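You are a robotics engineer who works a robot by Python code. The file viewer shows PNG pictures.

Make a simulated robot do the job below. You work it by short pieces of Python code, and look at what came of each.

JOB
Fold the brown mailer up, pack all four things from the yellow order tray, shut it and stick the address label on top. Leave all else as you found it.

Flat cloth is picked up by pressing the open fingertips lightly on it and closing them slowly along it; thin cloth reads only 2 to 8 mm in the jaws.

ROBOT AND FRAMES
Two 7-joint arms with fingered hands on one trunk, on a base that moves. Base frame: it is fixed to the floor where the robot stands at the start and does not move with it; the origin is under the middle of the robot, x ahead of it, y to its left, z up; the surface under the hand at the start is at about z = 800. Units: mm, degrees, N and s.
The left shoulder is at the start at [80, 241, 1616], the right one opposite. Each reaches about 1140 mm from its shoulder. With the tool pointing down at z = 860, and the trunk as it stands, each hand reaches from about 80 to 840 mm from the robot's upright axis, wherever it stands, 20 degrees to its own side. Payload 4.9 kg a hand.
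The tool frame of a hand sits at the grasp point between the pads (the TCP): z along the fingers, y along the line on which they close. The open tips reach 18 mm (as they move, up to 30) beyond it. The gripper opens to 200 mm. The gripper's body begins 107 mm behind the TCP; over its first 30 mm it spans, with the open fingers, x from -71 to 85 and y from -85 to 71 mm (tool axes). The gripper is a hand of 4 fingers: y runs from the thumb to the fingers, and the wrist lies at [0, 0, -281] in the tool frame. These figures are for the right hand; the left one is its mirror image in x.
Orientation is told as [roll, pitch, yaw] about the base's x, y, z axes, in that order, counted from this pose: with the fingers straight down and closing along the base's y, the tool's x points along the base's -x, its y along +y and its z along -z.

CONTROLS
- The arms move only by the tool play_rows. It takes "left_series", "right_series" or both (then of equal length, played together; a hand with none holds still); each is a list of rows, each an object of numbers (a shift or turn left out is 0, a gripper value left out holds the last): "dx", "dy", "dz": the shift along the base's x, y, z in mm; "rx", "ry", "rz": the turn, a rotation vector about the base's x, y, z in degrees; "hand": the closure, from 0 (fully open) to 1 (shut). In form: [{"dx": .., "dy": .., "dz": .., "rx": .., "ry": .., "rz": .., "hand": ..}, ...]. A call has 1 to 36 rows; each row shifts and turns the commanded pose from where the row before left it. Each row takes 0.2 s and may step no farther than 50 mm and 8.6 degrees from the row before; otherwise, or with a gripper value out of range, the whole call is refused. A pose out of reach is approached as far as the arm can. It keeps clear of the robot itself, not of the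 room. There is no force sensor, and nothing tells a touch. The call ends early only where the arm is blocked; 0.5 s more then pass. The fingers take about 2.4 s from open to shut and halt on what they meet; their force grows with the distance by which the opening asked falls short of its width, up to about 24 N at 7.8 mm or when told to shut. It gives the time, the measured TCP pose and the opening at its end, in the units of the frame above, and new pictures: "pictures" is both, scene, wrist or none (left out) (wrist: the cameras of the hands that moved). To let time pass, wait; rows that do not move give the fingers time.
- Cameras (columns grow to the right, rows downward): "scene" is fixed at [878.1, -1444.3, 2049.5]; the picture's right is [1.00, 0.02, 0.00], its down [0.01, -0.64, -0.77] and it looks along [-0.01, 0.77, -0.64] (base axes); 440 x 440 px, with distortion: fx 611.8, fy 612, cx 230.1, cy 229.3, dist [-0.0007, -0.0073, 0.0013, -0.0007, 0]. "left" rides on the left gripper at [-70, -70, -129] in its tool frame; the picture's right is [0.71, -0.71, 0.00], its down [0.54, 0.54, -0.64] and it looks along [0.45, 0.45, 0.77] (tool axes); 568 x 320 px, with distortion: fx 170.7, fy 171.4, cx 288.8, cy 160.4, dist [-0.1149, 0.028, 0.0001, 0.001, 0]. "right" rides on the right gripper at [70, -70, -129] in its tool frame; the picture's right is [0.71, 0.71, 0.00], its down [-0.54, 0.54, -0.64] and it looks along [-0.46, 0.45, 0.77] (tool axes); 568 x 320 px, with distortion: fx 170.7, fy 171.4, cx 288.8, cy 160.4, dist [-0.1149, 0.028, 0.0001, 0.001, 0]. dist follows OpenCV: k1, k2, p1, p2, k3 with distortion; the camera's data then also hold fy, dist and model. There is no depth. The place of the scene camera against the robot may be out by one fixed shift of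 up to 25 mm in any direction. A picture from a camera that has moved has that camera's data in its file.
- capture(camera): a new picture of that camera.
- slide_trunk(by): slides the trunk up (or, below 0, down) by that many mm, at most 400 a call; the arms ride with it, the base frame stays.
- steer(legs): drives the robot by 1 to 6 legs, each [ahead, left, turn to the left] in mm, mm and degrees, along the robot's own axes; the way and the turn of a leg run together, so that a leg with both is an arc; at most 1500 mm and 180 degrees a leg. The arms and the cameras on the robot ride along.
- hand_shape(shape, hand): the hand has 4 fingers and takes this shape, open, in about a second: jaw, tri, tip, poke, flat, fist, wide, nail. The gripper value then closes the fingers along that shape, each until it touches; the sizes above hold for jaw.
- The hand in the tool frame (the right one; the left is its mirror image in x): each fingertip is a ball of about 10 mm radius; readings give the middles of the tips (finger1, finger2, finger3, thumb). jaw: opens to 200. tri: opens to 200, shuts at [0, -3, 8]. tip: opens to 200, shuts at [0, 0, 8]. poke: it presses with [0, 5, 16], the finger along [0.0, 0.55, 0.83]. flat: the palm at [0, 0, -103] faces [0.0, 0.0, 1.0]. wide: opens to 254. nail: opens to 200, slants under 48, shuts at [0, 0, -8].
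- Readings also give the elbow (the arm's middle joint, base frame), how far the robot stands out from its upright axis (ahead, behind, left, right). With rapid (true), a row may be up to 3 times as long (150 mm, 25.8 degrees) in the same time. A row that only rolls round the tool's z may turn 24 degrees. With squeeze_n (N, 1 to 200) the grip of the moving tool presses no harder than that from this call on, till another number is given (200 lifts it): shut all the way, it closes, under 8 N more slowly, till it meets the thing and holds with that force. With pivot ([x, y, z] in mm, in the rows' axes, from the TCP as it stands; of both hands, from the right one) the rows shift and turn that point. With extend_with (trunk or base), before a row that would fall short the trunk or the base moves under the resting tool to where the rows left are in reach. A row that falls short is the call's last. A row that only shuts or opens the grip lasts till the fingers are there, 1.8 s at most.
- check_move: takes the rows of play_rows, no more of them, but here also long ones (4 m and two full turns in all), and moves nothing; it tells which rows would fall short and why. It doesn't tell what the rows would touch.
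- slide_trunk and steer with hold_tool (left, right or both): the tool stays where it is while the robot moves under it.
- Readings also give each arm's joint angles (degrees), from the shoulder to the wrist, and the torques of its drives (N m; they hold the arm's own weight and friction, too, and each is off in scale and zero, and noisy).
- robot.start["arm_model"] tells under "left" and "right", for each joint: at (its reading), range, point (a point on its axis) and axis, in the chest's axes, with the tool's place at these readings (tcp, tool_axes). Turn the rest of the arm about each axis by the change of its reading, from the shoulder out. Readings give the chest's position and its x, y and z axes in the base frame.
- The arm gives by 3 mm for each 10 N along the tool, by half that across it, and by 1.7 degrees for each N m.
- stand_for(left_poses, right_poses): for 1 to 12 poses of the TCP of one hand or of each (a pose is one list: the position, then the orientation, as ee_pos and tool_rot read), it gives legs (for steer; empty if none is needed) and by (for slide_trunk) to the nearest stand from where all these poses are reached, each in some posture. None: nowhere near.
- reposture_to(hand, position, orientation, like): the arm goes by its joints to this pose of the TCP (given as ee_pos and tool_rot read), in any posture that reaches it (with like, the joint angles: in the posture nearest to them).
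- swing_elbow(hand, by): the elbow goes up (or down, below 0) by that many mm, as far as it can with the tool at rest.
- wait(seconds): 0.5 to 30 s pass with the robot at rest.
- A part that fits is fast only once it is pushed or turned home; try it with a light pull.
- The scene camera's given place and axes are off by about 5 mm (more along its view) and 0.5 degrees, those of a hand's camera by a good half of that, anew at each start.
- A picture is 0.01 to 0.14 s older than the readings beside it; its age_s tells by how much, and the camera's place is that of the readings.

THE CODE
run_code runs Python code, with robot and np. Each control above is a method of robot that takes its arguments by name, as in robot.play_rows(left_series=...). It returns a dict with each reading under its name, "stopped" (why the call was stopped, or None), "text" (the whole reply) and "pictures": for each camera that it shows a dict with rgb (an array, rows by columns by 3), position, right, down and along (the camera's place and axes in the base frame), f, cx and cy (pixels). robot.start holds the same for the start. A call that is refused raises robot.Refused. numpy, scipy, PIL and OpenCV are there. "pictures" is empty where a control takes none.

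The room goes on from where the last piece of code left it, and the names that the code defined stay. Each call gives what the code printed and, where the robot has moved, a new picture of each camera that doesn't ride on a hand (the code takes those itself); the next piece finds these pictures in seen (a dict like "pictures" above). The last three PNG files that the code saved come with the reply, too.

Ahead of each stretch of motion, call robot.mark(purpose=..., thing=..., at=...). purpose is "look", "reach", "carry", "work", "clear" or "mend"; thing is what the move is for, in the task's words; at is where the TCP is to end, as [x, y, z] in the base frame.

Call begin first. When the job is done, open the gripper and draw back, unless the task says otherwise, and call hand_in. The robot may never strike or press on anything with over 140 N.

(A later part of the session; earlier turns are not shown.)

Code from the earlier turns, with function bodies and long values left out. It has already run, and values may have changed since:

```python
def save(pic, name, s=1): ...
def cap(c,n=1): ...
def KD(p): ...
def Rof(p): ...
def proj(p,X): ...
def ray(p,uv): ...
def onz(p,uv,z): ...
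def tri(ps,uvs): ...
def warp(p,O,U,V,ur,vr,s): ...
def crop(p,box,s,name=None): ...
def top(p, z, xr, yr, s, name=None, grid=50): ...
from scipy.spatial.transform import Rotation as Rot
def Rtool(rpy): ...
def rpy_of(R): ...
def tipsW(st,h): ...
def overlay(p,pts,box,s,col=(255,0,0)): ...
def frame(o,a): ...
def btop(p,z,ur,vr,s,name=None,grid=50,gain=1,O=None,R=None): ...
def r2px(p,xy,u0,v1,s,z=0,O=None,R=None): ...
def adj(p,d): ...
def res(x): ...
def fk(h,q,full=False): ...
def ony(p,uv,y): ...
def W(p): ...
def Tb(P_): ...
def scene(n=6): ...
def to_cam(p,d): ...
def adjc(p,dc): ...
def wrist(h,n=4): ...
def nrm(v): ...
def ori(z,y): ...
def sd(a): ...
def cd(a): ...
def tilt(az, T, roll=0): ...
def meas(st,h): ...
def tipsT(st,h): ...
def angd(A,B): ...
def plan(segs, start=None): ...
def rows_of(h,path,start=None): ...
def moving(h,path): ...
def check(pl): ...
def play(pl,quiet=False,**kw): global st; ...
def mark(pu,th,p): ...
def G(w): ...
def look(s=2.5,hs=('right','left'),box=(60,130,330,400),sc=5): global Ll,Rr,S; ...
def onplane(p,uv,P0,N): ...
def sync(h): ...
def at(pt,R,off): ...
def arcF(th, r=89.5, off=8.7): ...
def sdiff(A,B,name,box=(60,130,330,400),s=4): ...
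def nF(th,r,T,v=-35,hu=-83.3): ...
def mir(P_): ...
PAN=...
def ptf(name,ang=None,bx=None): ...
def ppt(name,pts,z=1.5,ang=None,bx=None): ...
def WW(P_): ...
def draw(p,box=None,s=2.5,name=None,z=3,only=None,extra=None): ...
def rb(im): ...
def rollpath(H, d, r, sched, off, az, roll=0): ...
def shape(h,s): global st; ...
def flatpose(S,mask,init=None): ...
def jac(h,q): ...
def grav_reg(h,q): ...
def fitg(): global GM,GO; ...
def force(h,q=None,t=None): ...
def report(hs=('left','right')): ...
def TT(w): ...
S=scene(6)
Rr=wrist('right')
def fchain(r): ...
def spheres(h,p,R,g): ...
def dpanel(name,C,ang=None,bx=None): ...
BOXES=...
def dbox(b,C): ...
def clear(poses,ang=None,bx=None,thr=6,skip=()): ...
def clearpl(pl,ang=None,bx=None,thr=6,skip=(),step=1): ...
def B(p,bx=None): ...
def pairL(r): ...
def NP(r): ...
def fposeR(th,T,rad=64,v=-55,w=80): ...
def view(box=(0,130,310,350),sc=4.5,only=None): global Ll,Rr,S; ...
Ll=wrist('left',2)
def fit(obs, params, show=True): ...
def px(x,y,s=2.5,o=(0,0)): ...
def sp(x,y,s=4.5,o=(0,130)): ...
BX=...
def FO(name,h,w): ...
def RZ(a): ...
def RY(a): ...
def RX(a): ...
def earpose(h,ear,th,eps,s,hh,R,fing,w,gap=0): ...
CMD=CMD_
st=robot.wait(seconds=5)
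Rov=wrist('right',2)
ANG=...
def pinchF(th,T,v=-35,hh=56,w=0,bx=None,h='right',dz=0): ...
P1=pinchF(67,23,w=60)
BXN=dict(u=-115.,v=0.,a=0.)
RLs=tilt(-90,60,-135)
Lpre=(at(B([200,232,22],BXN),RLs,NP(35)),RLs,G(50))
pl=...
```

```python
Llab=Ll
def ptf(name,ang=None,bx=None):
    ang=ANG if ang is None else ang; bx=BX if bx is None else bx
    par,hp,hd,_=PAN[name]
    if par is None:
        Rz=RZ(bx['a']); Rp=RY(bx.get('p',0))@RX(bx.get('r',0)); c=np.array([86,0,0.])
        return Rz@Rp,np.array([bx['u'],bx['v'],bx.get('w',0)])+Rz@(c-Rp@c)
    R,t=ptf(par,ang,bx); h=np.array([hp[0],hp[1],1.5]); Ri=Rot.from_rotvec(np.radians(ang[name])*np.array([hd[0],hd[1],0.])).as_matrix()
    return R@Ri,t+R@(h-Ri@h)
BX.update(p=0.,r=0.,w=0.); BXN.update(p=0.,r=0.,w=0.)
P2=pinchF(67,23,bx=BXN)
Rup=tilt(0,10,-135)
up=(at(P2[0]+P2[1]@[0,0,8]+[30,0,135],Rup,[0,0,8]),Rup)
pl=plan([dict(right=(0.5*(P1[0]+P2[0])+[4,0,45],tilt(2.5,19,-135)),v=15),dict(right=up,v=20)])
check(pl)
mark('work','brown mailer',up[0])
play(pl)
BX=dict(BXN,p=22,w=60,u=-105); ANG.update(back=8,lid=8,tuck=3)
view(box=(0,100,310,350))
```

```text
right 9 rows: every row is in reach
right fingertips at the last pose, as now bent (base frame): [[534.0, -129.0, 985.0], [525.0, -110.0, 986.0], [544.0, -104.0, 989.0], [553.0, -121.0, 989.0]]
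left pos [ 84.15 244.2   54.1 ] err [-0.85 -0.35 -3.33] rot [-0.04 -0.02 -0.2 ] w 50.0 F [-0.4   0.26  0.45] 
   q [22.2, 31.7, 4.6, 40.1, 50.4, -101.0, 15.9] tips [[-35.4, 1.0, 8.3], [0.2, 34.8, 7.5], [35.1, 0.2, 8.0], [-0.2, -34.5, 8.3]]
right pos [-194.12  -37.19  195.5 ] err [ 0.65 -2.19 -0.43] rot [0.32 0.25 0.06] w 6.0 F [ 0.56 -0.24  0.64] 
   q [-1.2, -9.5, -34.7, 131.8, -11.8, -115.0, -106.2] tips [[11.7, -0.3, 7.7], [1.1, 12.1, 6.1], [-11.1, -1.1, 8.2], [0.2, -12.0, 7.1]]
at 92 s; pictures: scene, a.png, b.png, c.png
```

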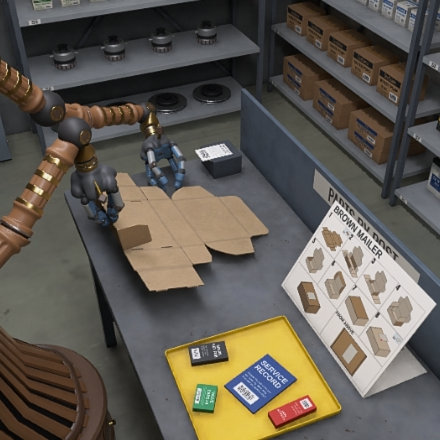

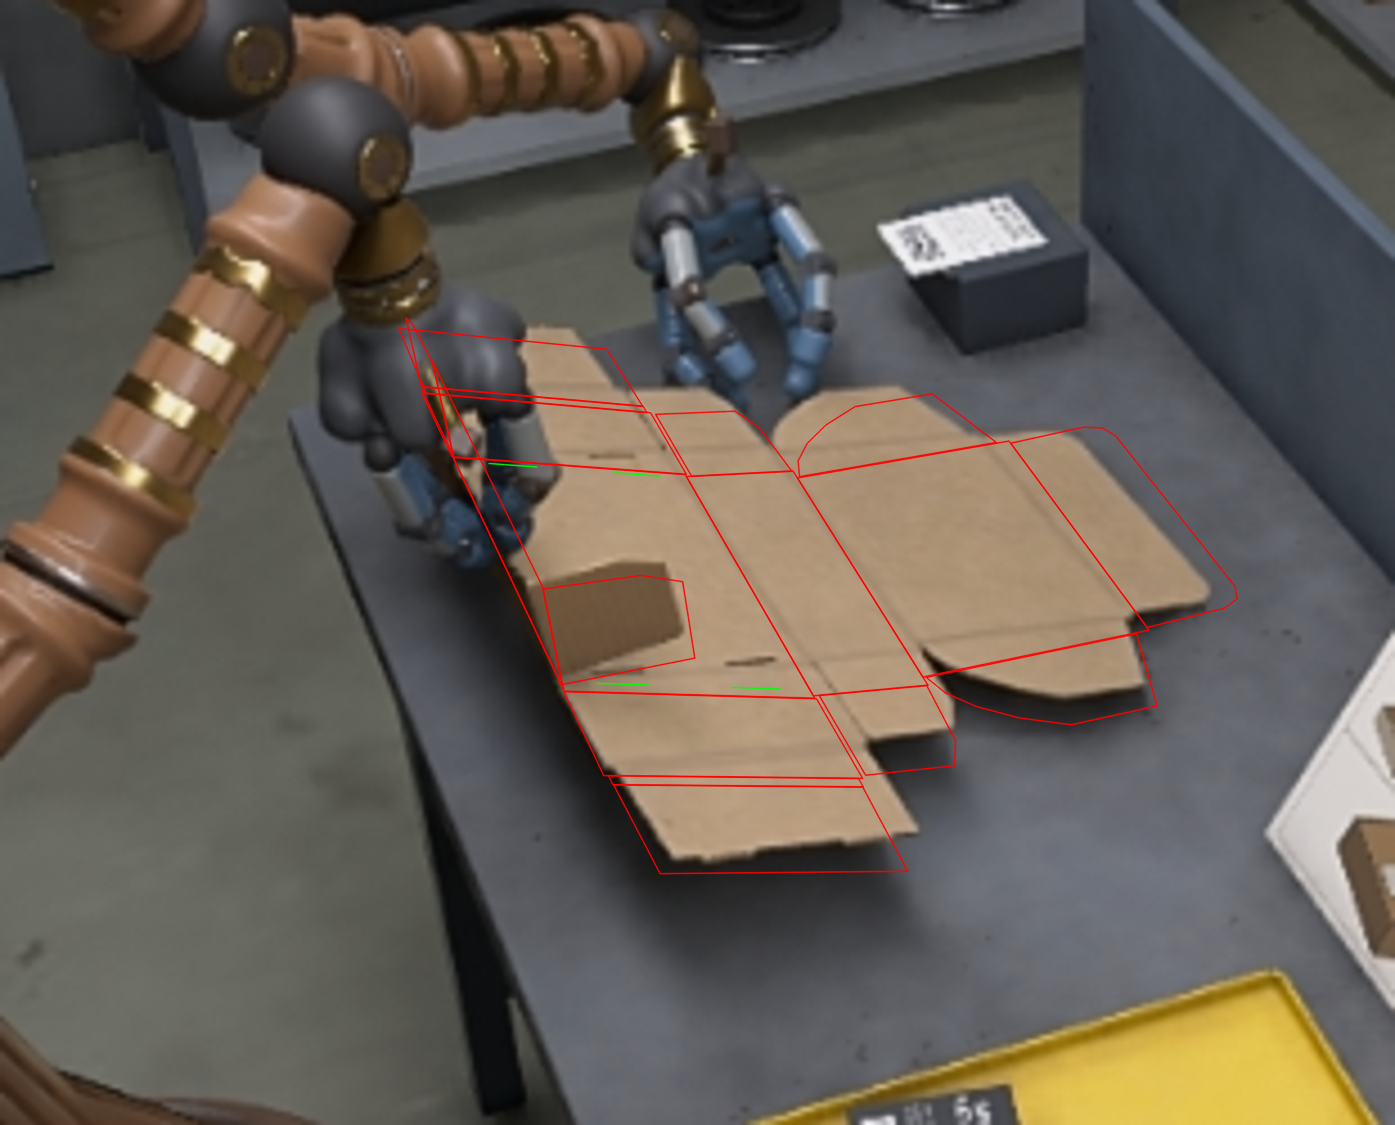

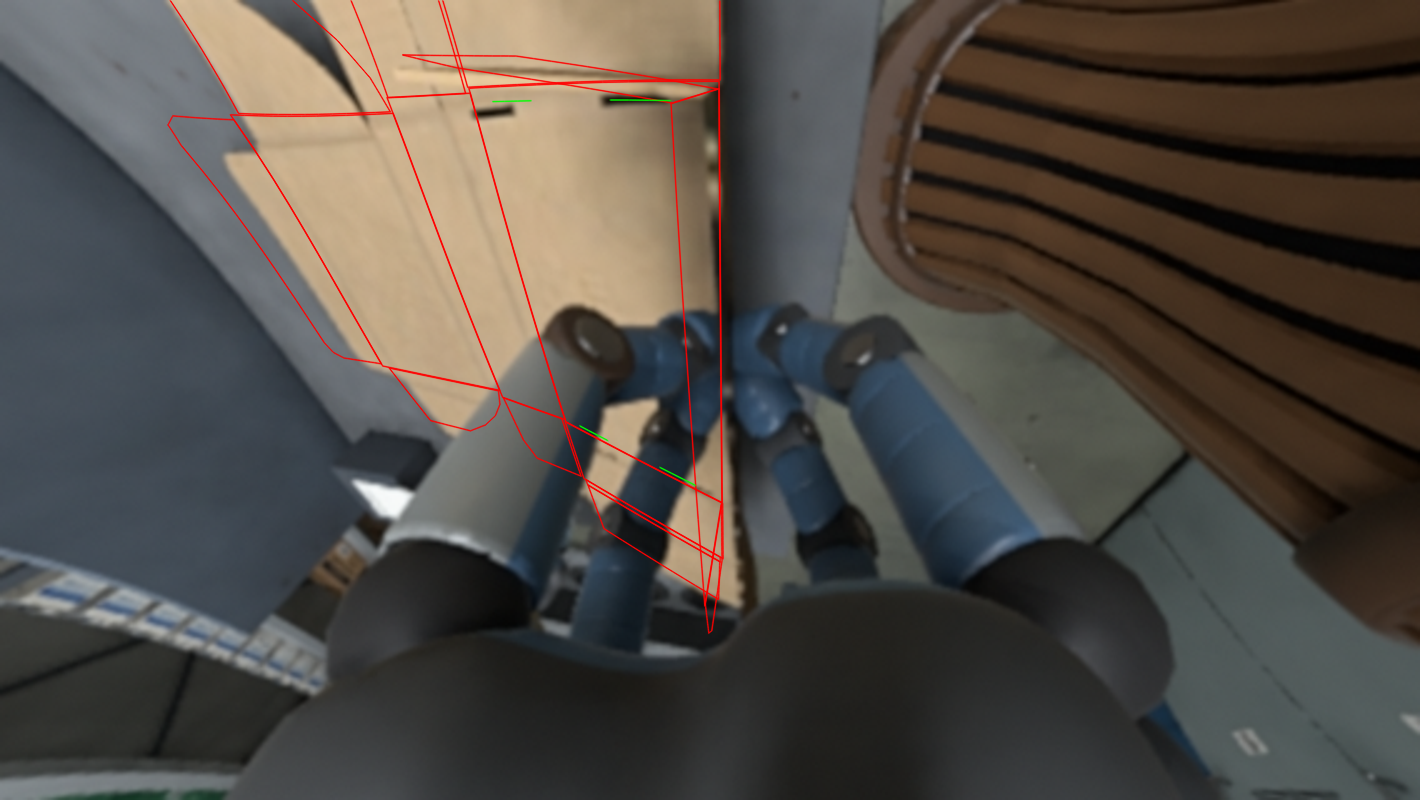

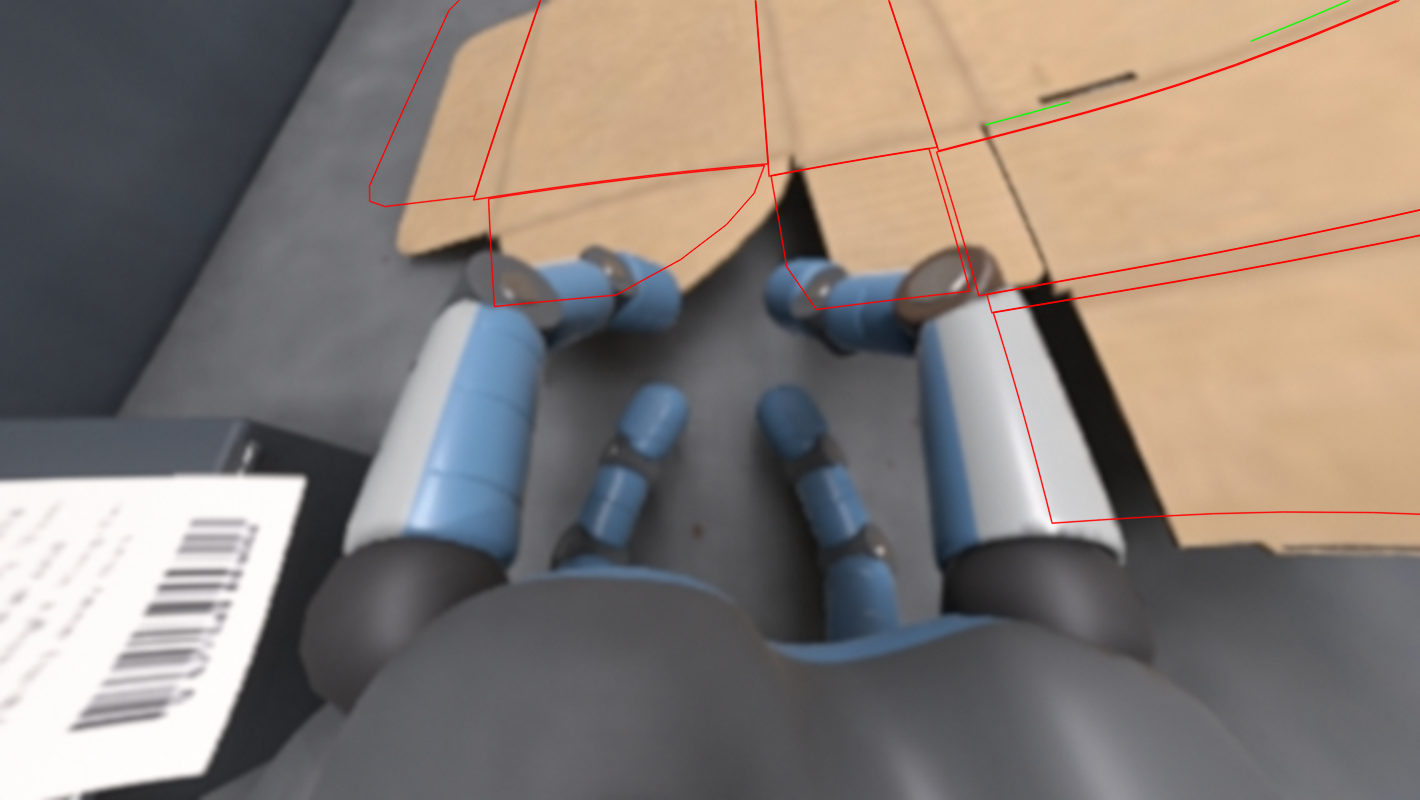

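```python
S=scene(4); Rr=wrist('right',3); Ll=wrist('left',3)
sp=lambda x,y: px(x,y,4.5,(0,100))
obs=[(S,'iR',(-81,-301),sp(672,858)),(S,'iR',(81,-301),sp(917,830)),(S,'base',(46,-124.5),sp(750,662)),(S,'base',(46,124.5),sp(612,456)),
(S,'dR',(305,-194),sp(1143,685)),(S,'dL',(305,194),sp(900,388)),(Ll,'base',(46,124.5),px(1088,88)),(Ll,'lid',(168,124),px(793,160)),(Ll,'back',(88,128),px(985,126)),(Ll,'iL',(81,301),px(1180,547))]
A1,B1=fit(obs,['u','v','a','p','r','w','back','lid'])
ANG,BX=A1,B1
view(box=(0,100,310,320))
report()
```

```text
{'u': np.float64(-108.8), 'v': np.float64(5.5), 'a': np.float64(3.2), 'p': np.float64(17.7), 'r': np.float64(0.3), 'w': np.float64(80.2), 'back': np.float64(2.3), 'lid': np.float64(0.6)} res [ 0.2  0.1  0.1 -0.3 -0.1 -0.2  0.  -0.2 -0.3  0.8 -0.4 -0.2 -0.5  0.1 -0.1  0.7  0.1  0.5  0.6 -0.6  0.1 -0.4  1.1 -1.3 -0.5 -0.4  1.   0.2 -0.4
 -0.2]
left pos [ 84.15 244.2   54.1 ] err [-0.85 -0.35 -3.33] rot [-0.04 -0.02 -0.2 ] w 50.0 F [-0.4   0.26  0.45] 
   q [22.2, 31.7, 4.6, 40.1, 50.4, -101.0, 15.9] tips [[-35.4, 1.0, 8.3], [0.2, 34.8, 7.5], [35.1, 0.2, 8.0], [-0.2, -34.5, 8.3]]
right pos [-194.12  -37.19  195.5 ] err [ 0.65 -2.19 -0.43] rot [0.32 0.25 0.06] w 6.0 F [ 0.56 -0.24  0.64] 
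   q [-1.2, -9.5, -34.7, 131.8, -11.8, -115.0, -106.2] tips [[11.7, -0.3, 7.7], [1.1, 12.1, 6.1], [-11.1, -1.1, 8.2], [0.2, -12.0, 7.1]]
at 92 s; pictures: a.png, b.png, c.png
```

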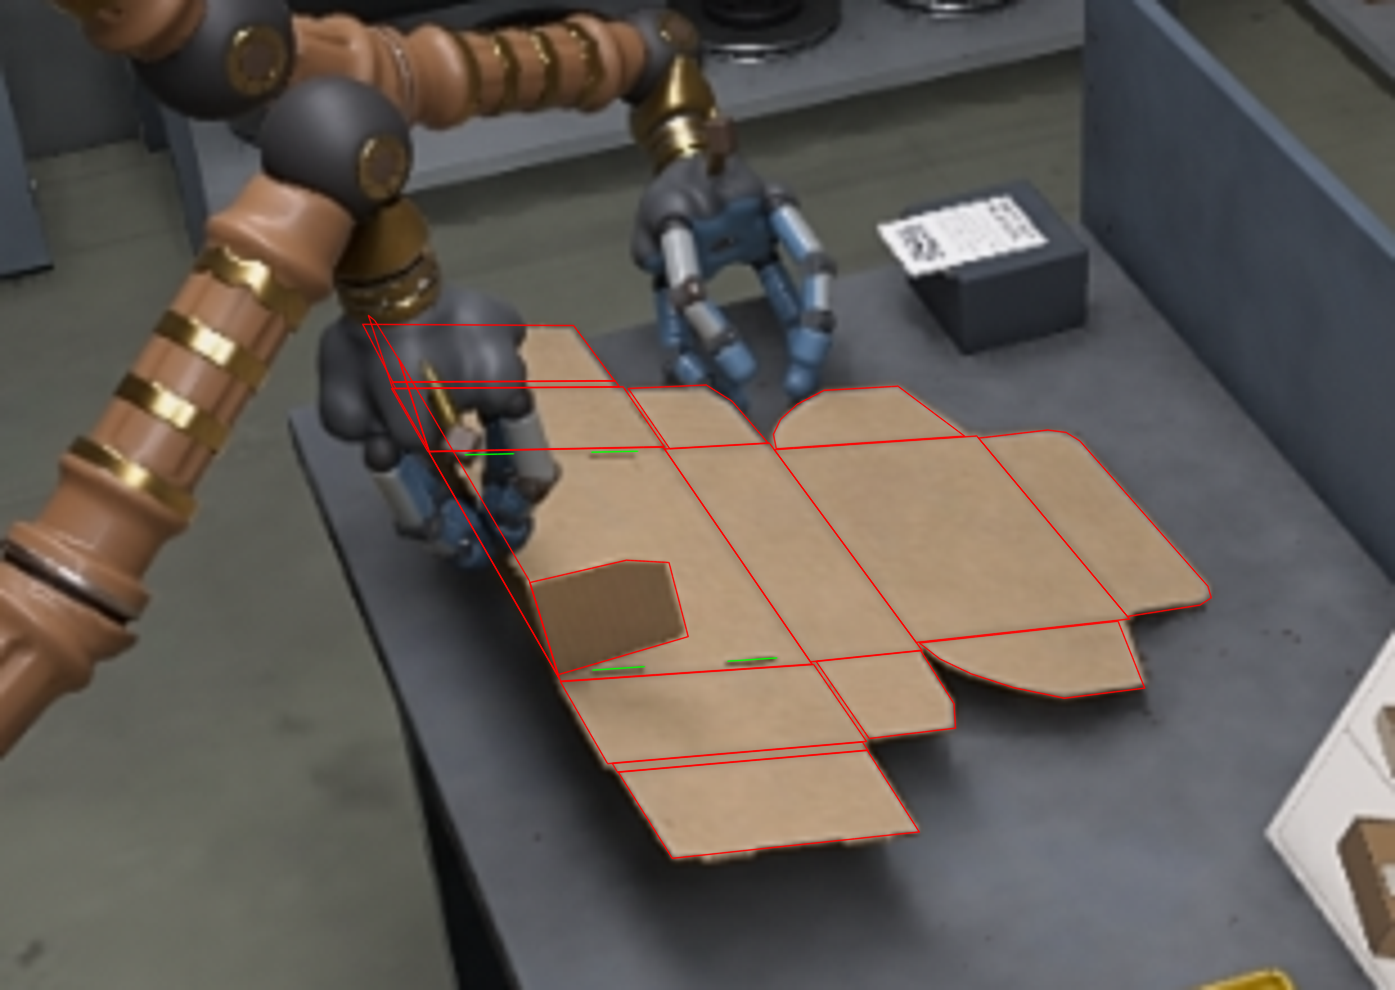

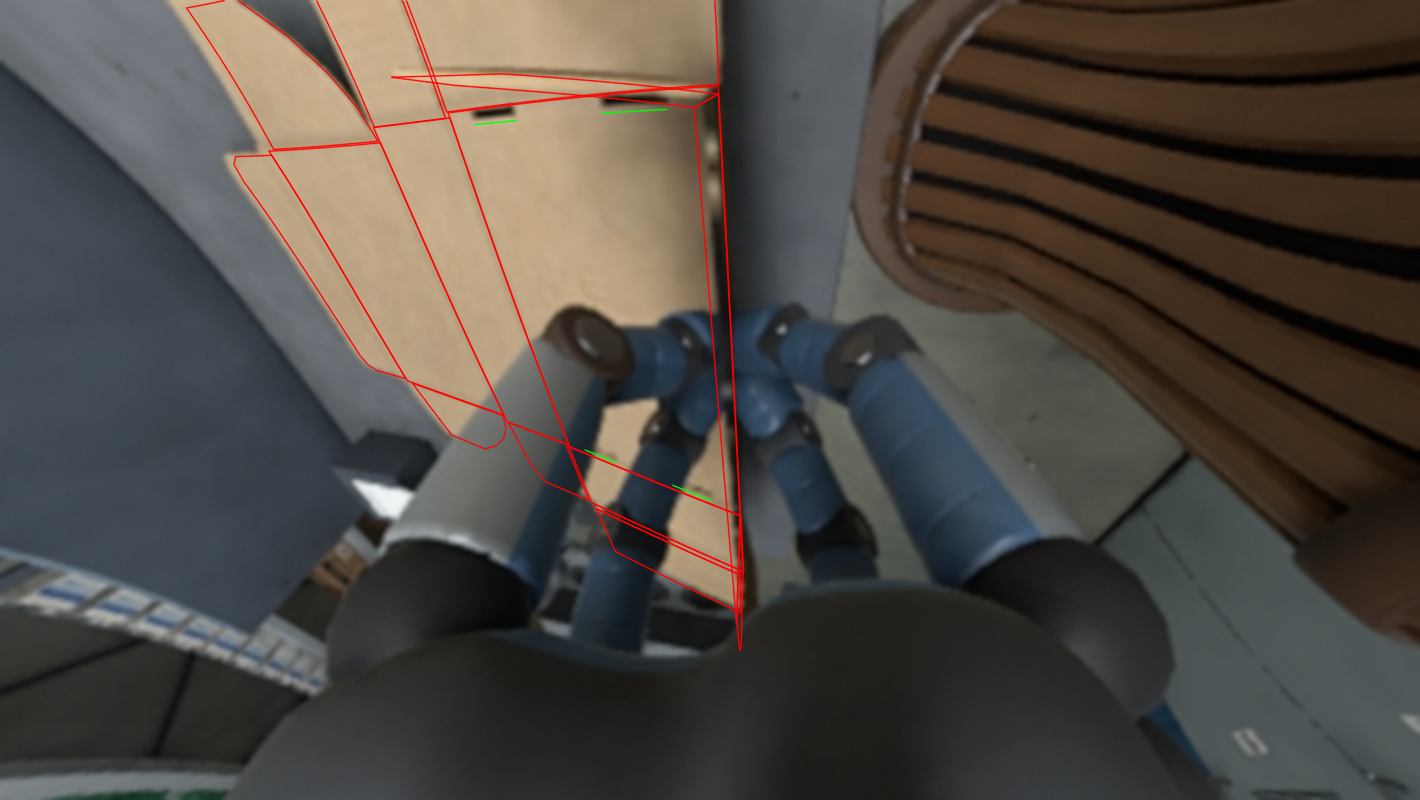

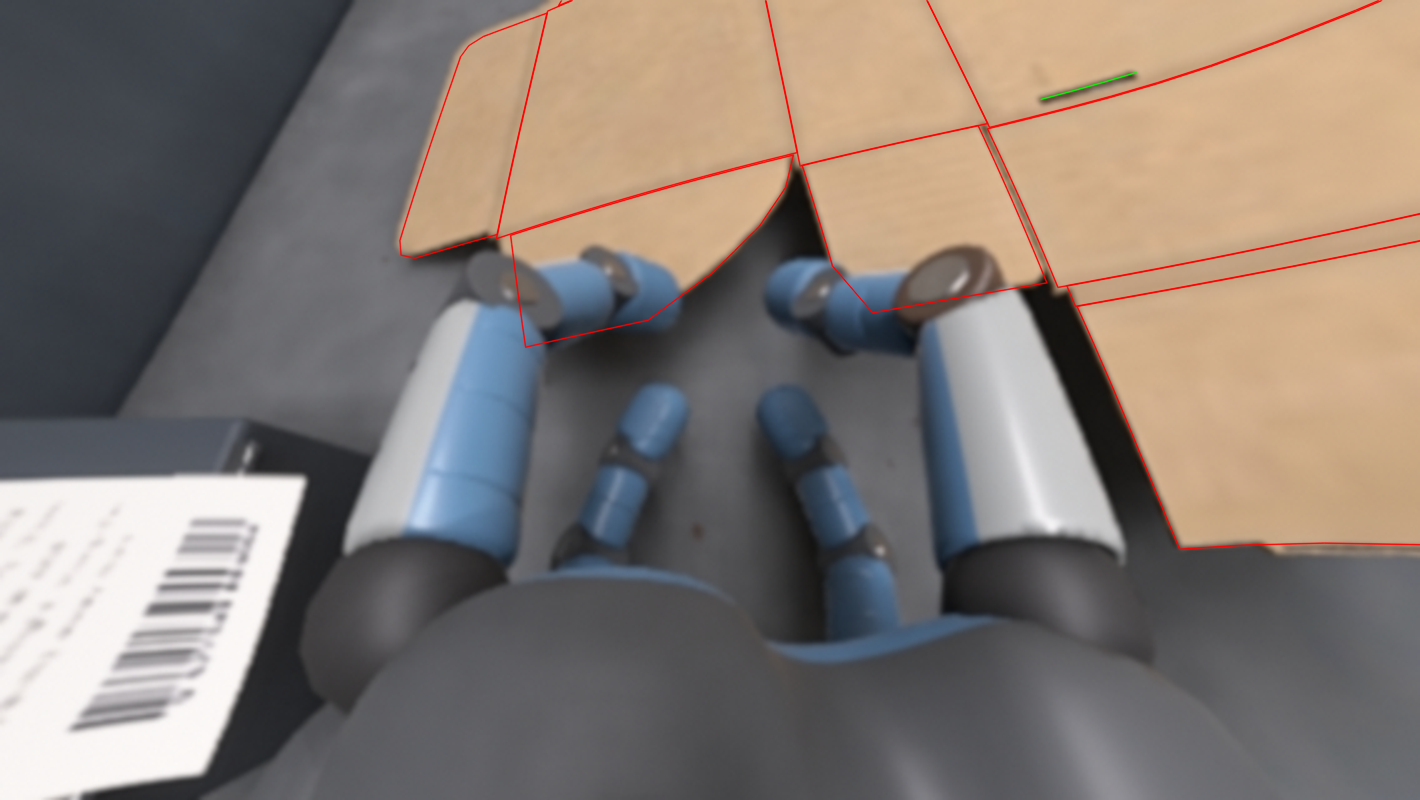

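```python
def inpanel(name,P,ang=None,bx=None):
    R,t=ptf(name,ang,bx); return (np.asarray(P,float)-t)@R
tp=tipsT(st,'right'); print(tp)
for k,v in (tp.items() if isinstance(tp,dict) else enumerate(tp)): print(k,inpanel('front',v).round(1))
print(ppt('lid',[(195,112),(168,120),(230,120),(336,120)]).round(1), ppt('back',[(150,115),(130,115)]).round(1))
print(ppt('tuck',[(414,0)]).round(1))
save(crop(Rr,(220,80,360,220),7),'a.png') if False else None
print(BOXES)
```

```text
[[-200.75  -45.63  186.5 ]
 [-202.3   -29.38  187.95]
 [-184.24  -30.07  188.92]
 [-184.69  -45.78  189.87]]
0 [-140.7  -45.7   -9. ]
1 [-142.2  -29.4   -9.5]
2 [-141.   -31.1    8.5]
3 [-142.2  -46.7    7.3]
[[ 76.4 128.1  53.5]
 [ 49.9 134.7  60.4]
 [109.7 138.   44.6]
 [212.1 143.8  17.5]] [[ 32.8 128.7  65.2]
 [ 13.6 127.6  70.5]]
[[294.9  28.2   1. ]]
{'table': ([-254, -1200, -30], [420, 410, 0]), 'board': ([420, -1200, 0], [440, 410, 300]), 'disp': ([253, 263, 0], [355, 370, 72]), 'label': ([228, 280, 68], [335, 352, 74])}
at 92 s; pictures: none, as the robot has not moved
```

```python
def pinchR(z,n,h):
    z=nrm(np.asarray(z,float)); n=np.asarray(n,float); c=nrm(n-z*(n@z)); e=np.cross(z,c)
    # c = camera-side diagonal
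    if h=='left': x=(-c+e)/np.sqrt(2)
    else: x=(c+e)/np.sqrt(2)
    return np.c_[x,np.cross(z,x),z]
print(np.round(pinchR([0,-sd(60),-.5],[0,0,1],'left')-RLs,3))
def mk(ang=None,**k):
    a=dict(ANG if ang is None else ang); a.update(k); return a
def gripLid(ang,bx,w,T=60,pt=(195,112),dv=0,dn=0):
    Rl,_=ptf('lid',ang,bx); n=Rl[:,2]; z=RZ(bx['a'])@np.array([0,-sd(T),-cd(T)])
    R=pinchR(z,n,'left'); c=ppt('lid',[(pt[0],pt[1]+dv)],1.5+dn,ang,bx)[0]
    return (at(c,R,[0,0,8]),R,G(w))
g0=gripLid(ANG,BX,55,dv=100); g1=gripLid(ANG,BX,55)
print(g0[0],g1[0],CMD['left'][0])
pl=plan([dict(left=g0,v=30),dict(left=g1,v=30)])
clearpl(pl,skip=('front',),thr=5); check(pl)
print(clear({'left':gripLid(ANG,BX,12)},thr=5))
```

```text
[[-0. -0. -0.]
 [ 0.  0. -0.]
 [ 0. -0.  0.]]
[ 70.52 234.91  57.94] [ 76.   135.06  57.48] [ 85.   244.55  57.43]
5 ['l:f30-eBL 2']
6 ['l:f30-eBL -10']
left 7 rows: every row is in reach
left fingertips at the last pose, as now bent (base frame): [[747.0, 150.0, 866.0], [724.0, 165.0, 825.0], [685.0, 136.0, 837.0], [709.0, 122.0, 878.0]]
['l:f32-back 2', 'l:f3tip-lid -2', 'l:f30-eBL -10', 'l:f2tip-dL -2']
at 92 s; pictures: scene
```

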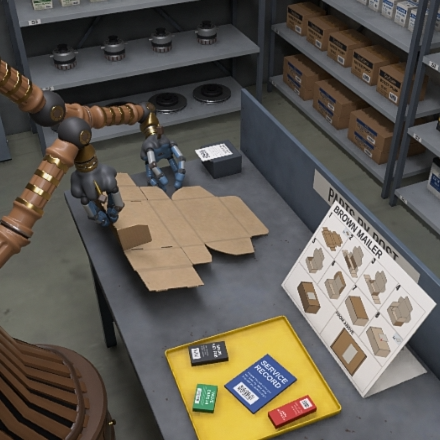

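```python
BN=dict(u=-100,v=5,a=0,p=0,r=0,w=0)
def straight(bx,p):
    b=dict(bx); b['p']=-p; b['w']=172.5*sd(p); return b
for T in (60,65):
  for pt in ((205,116),(205,122),(212,118)):
    print('T',T,pt)
    print('  open',clear({'left':gripLid(ANG,BX,50,T,pt)},thr=5))
    print('  shut',clear({'left':gripLid(ANG,BX,16,T,pt)},thr=5))
    print('  low',clear({'left':gripLid(mk(back=0,lid=0,tuck=0),straight(BN,12),16,T,pt)},mk(back=0,lid=0,tuck=0),straight(BN,12),thr=5))
    for th in (30,90,133):
        A=mk(back=th,lid=0,tuck=0); print('  ',th,clear({'left':gripLid(A,BN,16,T,pt)},A,BN,thr=5))
```

```text
T 60 (205, 116)
  open ['l:f30-eBL -9']
  shut ['l:thtip-lid -1', 'l:f30-eBL -10', 'l:f3tip-dL -1']
  low ['l:f1tip-lid -1', 'l:f30-eBL 3', 'l:f20-dL -7']
   30 ['l:f2tip-lid -0', 'l:f20-dL -7']
   90 ['l:f1tip-lid 1', 'l:body-dL -3']
   133 ['l:f1tip-lid 0', 'l:f10-dL -3']
T 60 (205, 122)
  open ['l:f30-eBL -8']
  shut ['l:f1tip-lid -1', 'l:f30-eBL -10', 'l:f3tip-dL -1']
  low ['l:f1tip-lid -1', 'l:f30-eBL 4', 'l:f20-dL -2']
   30 ['l:f1tip-lid -0', 'l:f20-dL -4']
   90 ['l:f1tip-lid 1', 'l:thtip-dL 1']
   133 ['l:f2tip-lid 0', 'l:f10-dL -1']
T 60 (212, 118)
  open ['l:f30-eBL -8']
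  shut ['l:thtip-lid -1', 'l:f30-eBL -10', 'l:f2tip-dL -1']
  low ['l:f1tip-lid -1', 'l:f20-dL -5']
   30 ['l:f1tip-lid -0', 'l:f20-dL -7']
   90 ['l:f2tip-lid 1', 'l:f3tip-dL 1']
   133 ['l:f2tip-lid 0', 'l:f10-dL -2']
T 65 (205, 116)
  open ['l:f30-eBL -5', 'l:f20-table 2']
  shut ['l:f1tip-lid -0', 'l:f30-eBL -8', 'l:f2tip-dL -0']
  low ['l:f1tip-lid -0', 'l:f2tip-dL -0']
   30 ['l:f1tip-lid -0', 'l:f3tip-dL -0']
   90 ['l:f1tip-lid 1', 'l:thtip-dL 1']
   133 ['l:f1tip-lid 0', 'l:thtip-dL 0']
T 65 (205, 122)
  open ['l:f30-eBL -0', 'l:f20-table 2']
  shut ['l:f1tip-lid -0', 'l:f30-eBL -4', 'l:f3tip-dL -0']
  low ['l:f1tip-lid -0', 'l:f2tip-dL -0']
   30 ['l:f1tip-lid -0', 'l:f3tip-dL -0']
   90 ['l:f1tip-lid 1', 'l:thtip-dL 1']
   133 ['l:f2tip-lid 0', 'l:f1tip-dL 0']
T 65 (212, 118)
  open ['l:f30-eBL -4', 'l:f20-table 0']
  shut ['l:f1tip-lid -0', 'l:f30-eBL -5', 'l:f3tip-dL -0']
  low ['l:thtip-lid -0', 'l:f2tip-dL -0']
   30 ['l:thtip-lid -0', 'l:f3tip-dL -0']
   90 ['l:f2tip-lid 1', 'l:f3tip-dL 1']
   133 ['l:f2tip-lid 0', 'l:thtip-dL 0']
at 92 s; pictures: none, as the robot has not moved
```

```python
def gripLid(ang,bx,w,T=65,pt=(207,124),dv=0,dn=0,az=0):
    Rl,_=ptf('lid',ang,bx); n=Rl[:,2]; z=RZ(bx['a']-az)@np.array([0,-sd(T),-cd(T)])
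    R=pinchR(z,n,'left'); c=ppt('lid',[(pt[0],pt[1]+dv)],1.5+dn,ang,bx)[0]
    return (at(c,R,[0,0,8]),R,G(w))
g0=gripLid(ANG,BX,52,dv=85,az=4,dn=2); g1=gripLid(ANG,BX,52,az=4,dn=2)
print(g0[0],g1[0])
pl=plan([dict(left=g0,v=30),dict(left=g1,v=25)])
clearpl(pl,skip=('front',),thr=5); check(pl)
print(clear({'left':gripLid(ANG,BX,16,az=4)},thr=5))
```

```text
[ 83.26 232.91  56.18] [ 87.93 148.04  55.78]
2 ['l:f20-table 3']
3 ['l:f20-table 3']
4 ['l:f20-table 3']
5 ['l:f20-table 3']
6 ['l:f30-eBL -0', 'l:f20-table 3']
left 7 rows: every row is in reach
left fingertips at the last pose, as now bent (base frame): [[753.0, 166.0, 866.0], [732.0, 178.0, 823.0], [691.0, 154.0, 835.0], [711.0, 141.0, 878.0]]
['l:thtip-lid -0', 'l:f30-eBL -2', 'l:f3tip-dL -0']
at 92 s; pictures: scene
```

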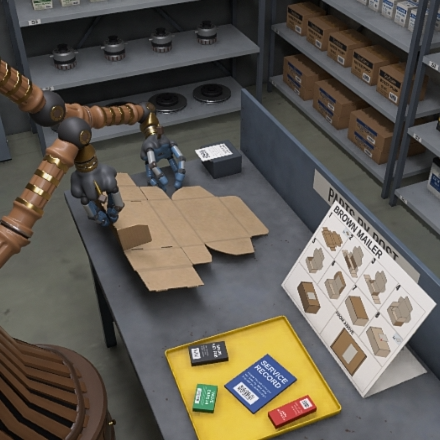

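```python
g0=gripLid(ANG,BX,52,dv=85,az=4,dn=5); g1=gripLid(ANG,BX,52,az=4,dn=5)
pl=plan([dict(left=g0,v=30),dict(left=g1,v=25)])
mark('reach','mailer lid, to raise the back wall',g1[0])
play(pl)
view(box=(0,100,310,320))
```

```text
left pos [ 88.08 146.16  56.9 ] err [-0.61 -1.91 -1.78] rot [ 0.09 -0.06  0.08] w 50.5 F [-0.54  1.19  0.91] 
   q [12.7, 28.4, 8.7, 42.7, 55.4, -98.2, 35.4] tips [[-35.4, 1.0, 8.3], [-0.4, 35.5, 7.2], [36.0, 0.0, 8.7], [-0.2, -34.5, 8.3]]
right pos [-195.05  -37.54  194.  ] err [-0.28 -2.54 -1.93] rot [ 0.17  0.54 -0.33] w 6.0 F [ 0.33 -0.23  1.6 ] 
   q [-1.3, -9.4, -34.8, 131.6, -12.0, -115.2, -105.6] tips [[11.7, -0.3, 7.7], [1.1, 12.1, 6.1], [-11.1, -1.1, 8.2], [0.2, -12.0, 7.1]]
at 93 s; pictures: scene, a.png, b.png, c.png
```

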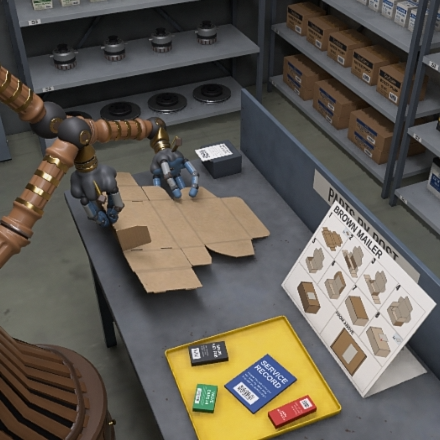

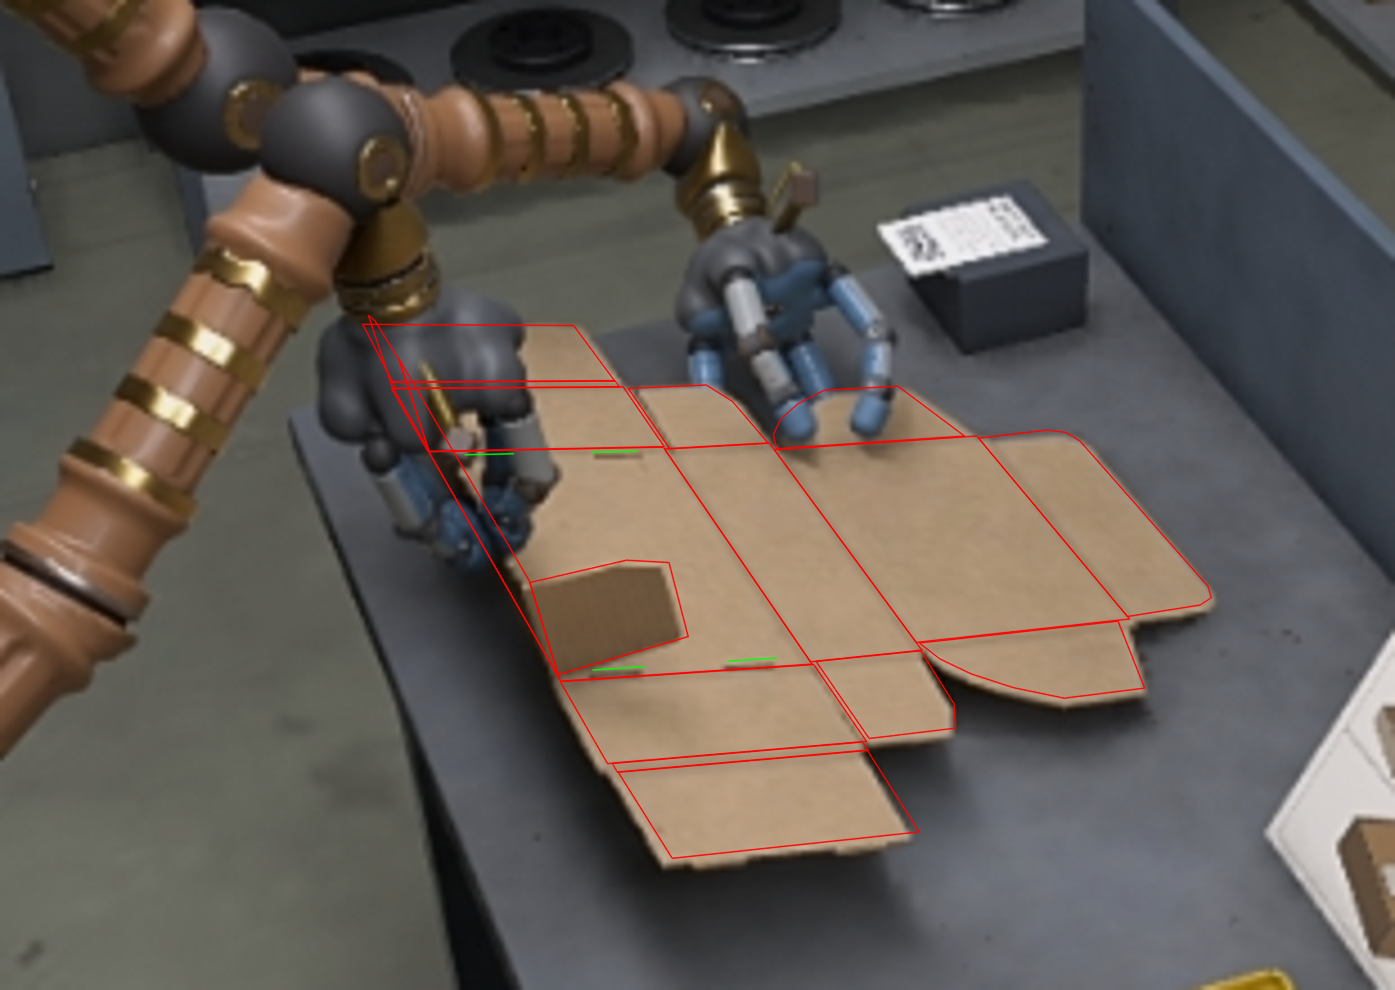

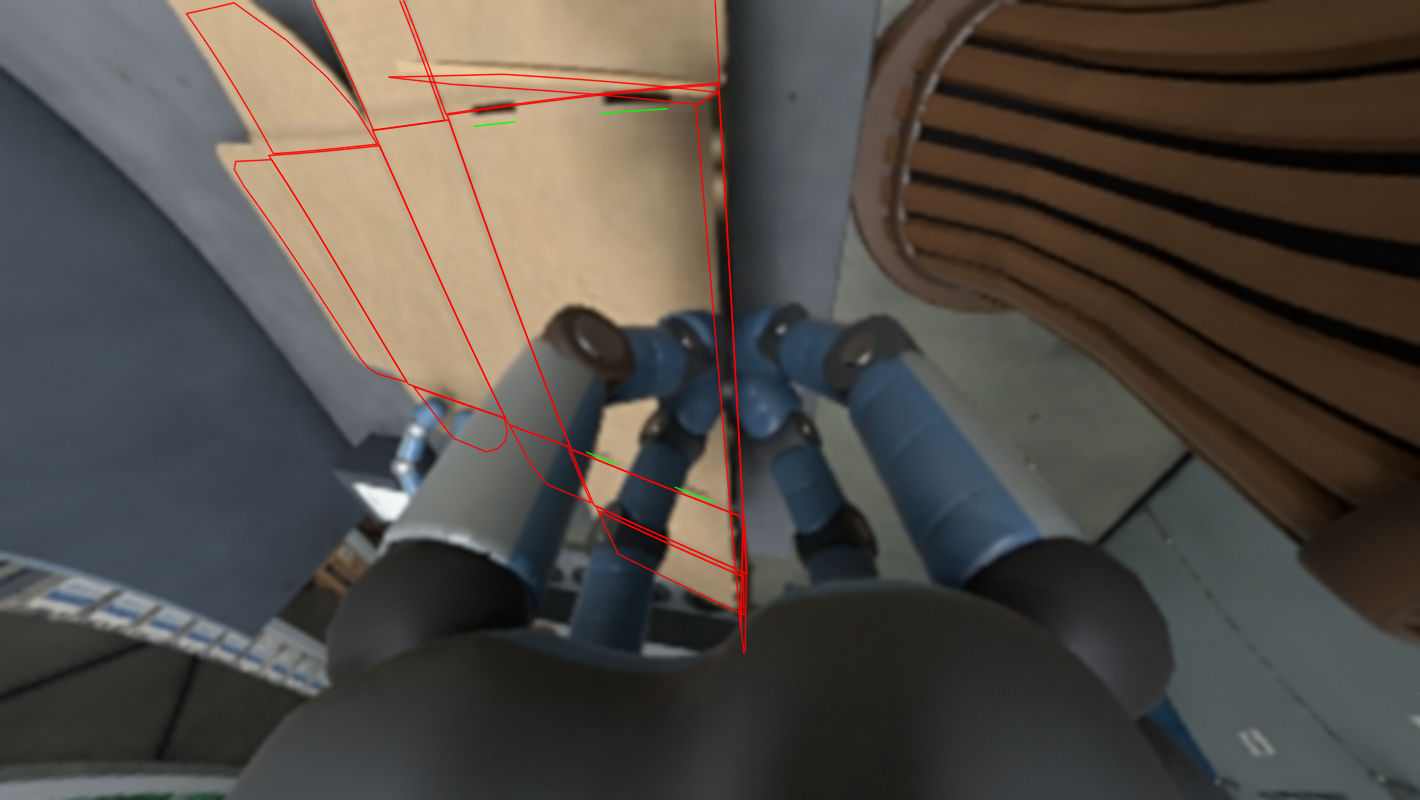

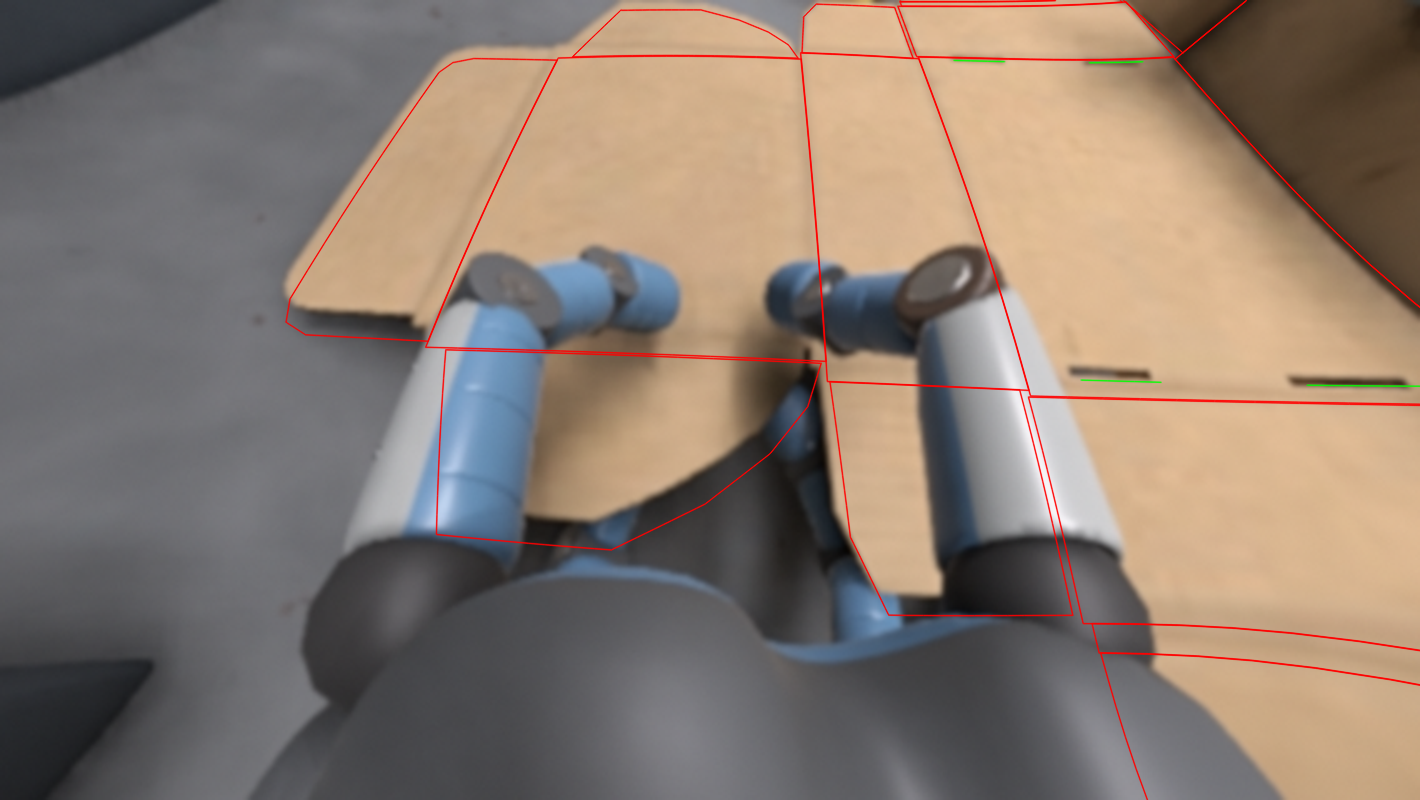

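```python
obs=[(S,'iR',(-81,-301),sp(665,866)),(S,'iR',(81,-301),sp(913,839)),(S,'base',(46,-124.5),sp(748,665)),(S,'base',(46,124.5),sp(615,458)),
(S,'dR',(305,-194),sp(1144,694)),(Ll,'base',(46,124.5),px(1110,374)),(Ll,'base',(-46,124.5),px(1348,381)),(Ll,'eBL',(152,210),px(875,594)),(Ll,'dL',(242,194),px(592,521)),(Ll,'lid',(336,119),px(413,326)),
(Rr,'base',(46,-124.5),px(494,108)),(Rr,'base',(-46,-124.5),px(636,98))]
ANG,BX=fit(obs,['u','v','a','p','r','w','back','lid'])
tpR=tipsT(st,'right').mean(0); tpL=tipsT(st,'left').mean(0)
gR=inpanel('front',tpR); gL=inpanel('lid',tpL); print(gR,gL)
```

```text
{'u': np.float64(-106.7), 'v': np.float64(2.6), 'a': np.float64(2.2), 'p': np.float64(17.5), 'r': np.float64(0.8), 'w': np.float64(79.6), 'back': np.float64(5.1), 'lid': np.float64(-2.7)} res [-0.1 -0.1 -0.1 -0.6 -0.1 -0.3 -0.8 -0.5 -0.8  0.8 -1.  -1.1 -0.2 -0.6 -0.7 -0.  -0.2  0.3  0.1 -0.3 -0.1  0.1  0.2 -0.1  0.4  0.5 -0.  -1.3  0.6
 -1.1  0.9 -0.   0.6  0.7 -0.1  0.2]
[-141.64  -36.64   -2.51] [203.04 128.79  -1.45]
at 93 s; pictures: none, as the robot has not moved
```

```python
def lerpd(a,b,f): return {k:a[k]*(1-f)+b[k]*f for k in a}
def gripFront(ang,bx,T,w=0,pt=(-141.6,-36.6),dz=0):
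    R=tilt(bx['a'],T,-135); c=ppt('front',[pt],1.5,ang,bx)[0]+[0,0,dz]; return (at(c,R,[0,0,8]),R,G(w))
BN=dict(u=-103,v=4,a=1.0,p=0,r=0,w=0)
A0,B0=dict(ANG),dict(BX); A1=mk(back=0,lid=0,tuck=0); B1=straight(BN,11)
PT=(203,128)
offR=CMD['right'][0]-gripFront(A0,B0,10)[0]; print(offR)
segs=[]
for f in np.linspace(0,1,9)[1:]:
    A,Bq=lerpd(A0,A1,f),lerpd(B0,B1,f)
    r=gripFront(A,Bq,10+23*f); r=(r[0]+offR*(1-f)+np.array([0,2,1.])*f,r[1],1.0)
    l=gripLid(A,Bq,52-26*f,pt=PT,az=4*(1-f),dn=3)
    segs.append(dict(left=l,right=r)); print(round(f,2),clear({'left':l,'right':r},A,Bq,thr=4,skip=('front',)))
pl=plan(segs); check(pl)
mark('carry','mailer blank, front edge down on the bench',segs[-1]['right'][0])
play(pl)
mark('reach','mailer lid',CMD['left'][0])
play(plan([dict(left=(None,None,1.0),gs=False,n=1)]))
ANG,BX=A1,B1
view(box=(0,100,310,320))
```

```text
[-3.4   2.98  0.81]
0.12 ['l:f30-eBL 1']
0.25 ['l:f30-eBL 1']
0.38 ['l:f30-eBL 1']
0.5 ['l:f30-eBL 1']
0.62 ['l:f30-eBL 2', 'l:f2tip-dL 3']
0.75 ['l:f30-eBL 3', 'l:f3tip-dL 2']
0.88 ['l:f3tip-dL 1']
1.0 ['l:f3tip-dL -0']
left 8 rows: every row is in reach
left fingertips at the last pose, as now bent (base frame): [[753.0, 155.0, 884.0], [754.0, 178.0, 840.0], [707.0, 161.0, 830.0], [707.0, 138.0, 875.0]]
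right 8 rows: every row is in reach
right fingertips at the last pose, as now bent (base frame): [[513.0, -133.0, 843.0], [505.0, -120.0, 843.0], [519.0, -114.0, 852.0], [525.0, -129.0, 853.0]]
left pos [ 95.03 141.15  59.7 ] err [ 0.43 -1.57 -3.34] rot [-0.16  0.04  0.32] w 31.0 F [-0.45  0.39  1.07] 
   q [12.9, 27.3, 7.2, 44.8, 57.6, -96.6, 9.3] tips [[-12.1, -0.2, 0.9], [1.3, 15.2, 3.6], [12.8, -0.6, 1.4], [0.6, -17.7, 4.0]]
right pos [-221.18  -34.17   54.1 ] err [ 1.04 -1.48 -0.  ] rot [0.09 0.36 0.08] w 0.0 F [ 2.11  0.21 -1.7 ] 
   q [-9.1, -31.7, -27.7, 119.3, -32.5, -63.0, -99.0] tips [[7.9, -0.7, 9.0], [-2.4, 9.7, 8.4], [-8.3, 0.7, 9.6], [-0.1, -10.3, 9.7]]
left pos [ 95.03 141.15  59.8 ] err [ 0.43 -1.57 -3.24] rot [-0.11  0.01  0.4 ] w 29.4 F [-0.71  0.47  0.88] 
   q [12.9, 27.4, 7.2, 44.8, 57.6, -96.6, 9.3] tips [[-12.5, -0.4, 2.4], [1.3, 15.2, 3.6], [12.8, -0.6, 1.4], [0.6, -17.7, 4.0]]
right pos [-221.05  -34.12   54.2 ] err [ 1.18 -1.43  0.1 ] rot [0.09 0.36 0.08] w 0.0 F [ 0.14 -0.63  0.53] 
   q [-9.1, -31.7, -27.7, 119.3, -32.5, -63.0, -99.0] tips [[7.9, -0.7, 9.0], [-2.4, 9.7, 8.4], [-8.3, 0.7, 9.6], [-0.1, -10.3, 9.7]]
at 97 s; pictures: scene, a.png, b.png, c.png
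```

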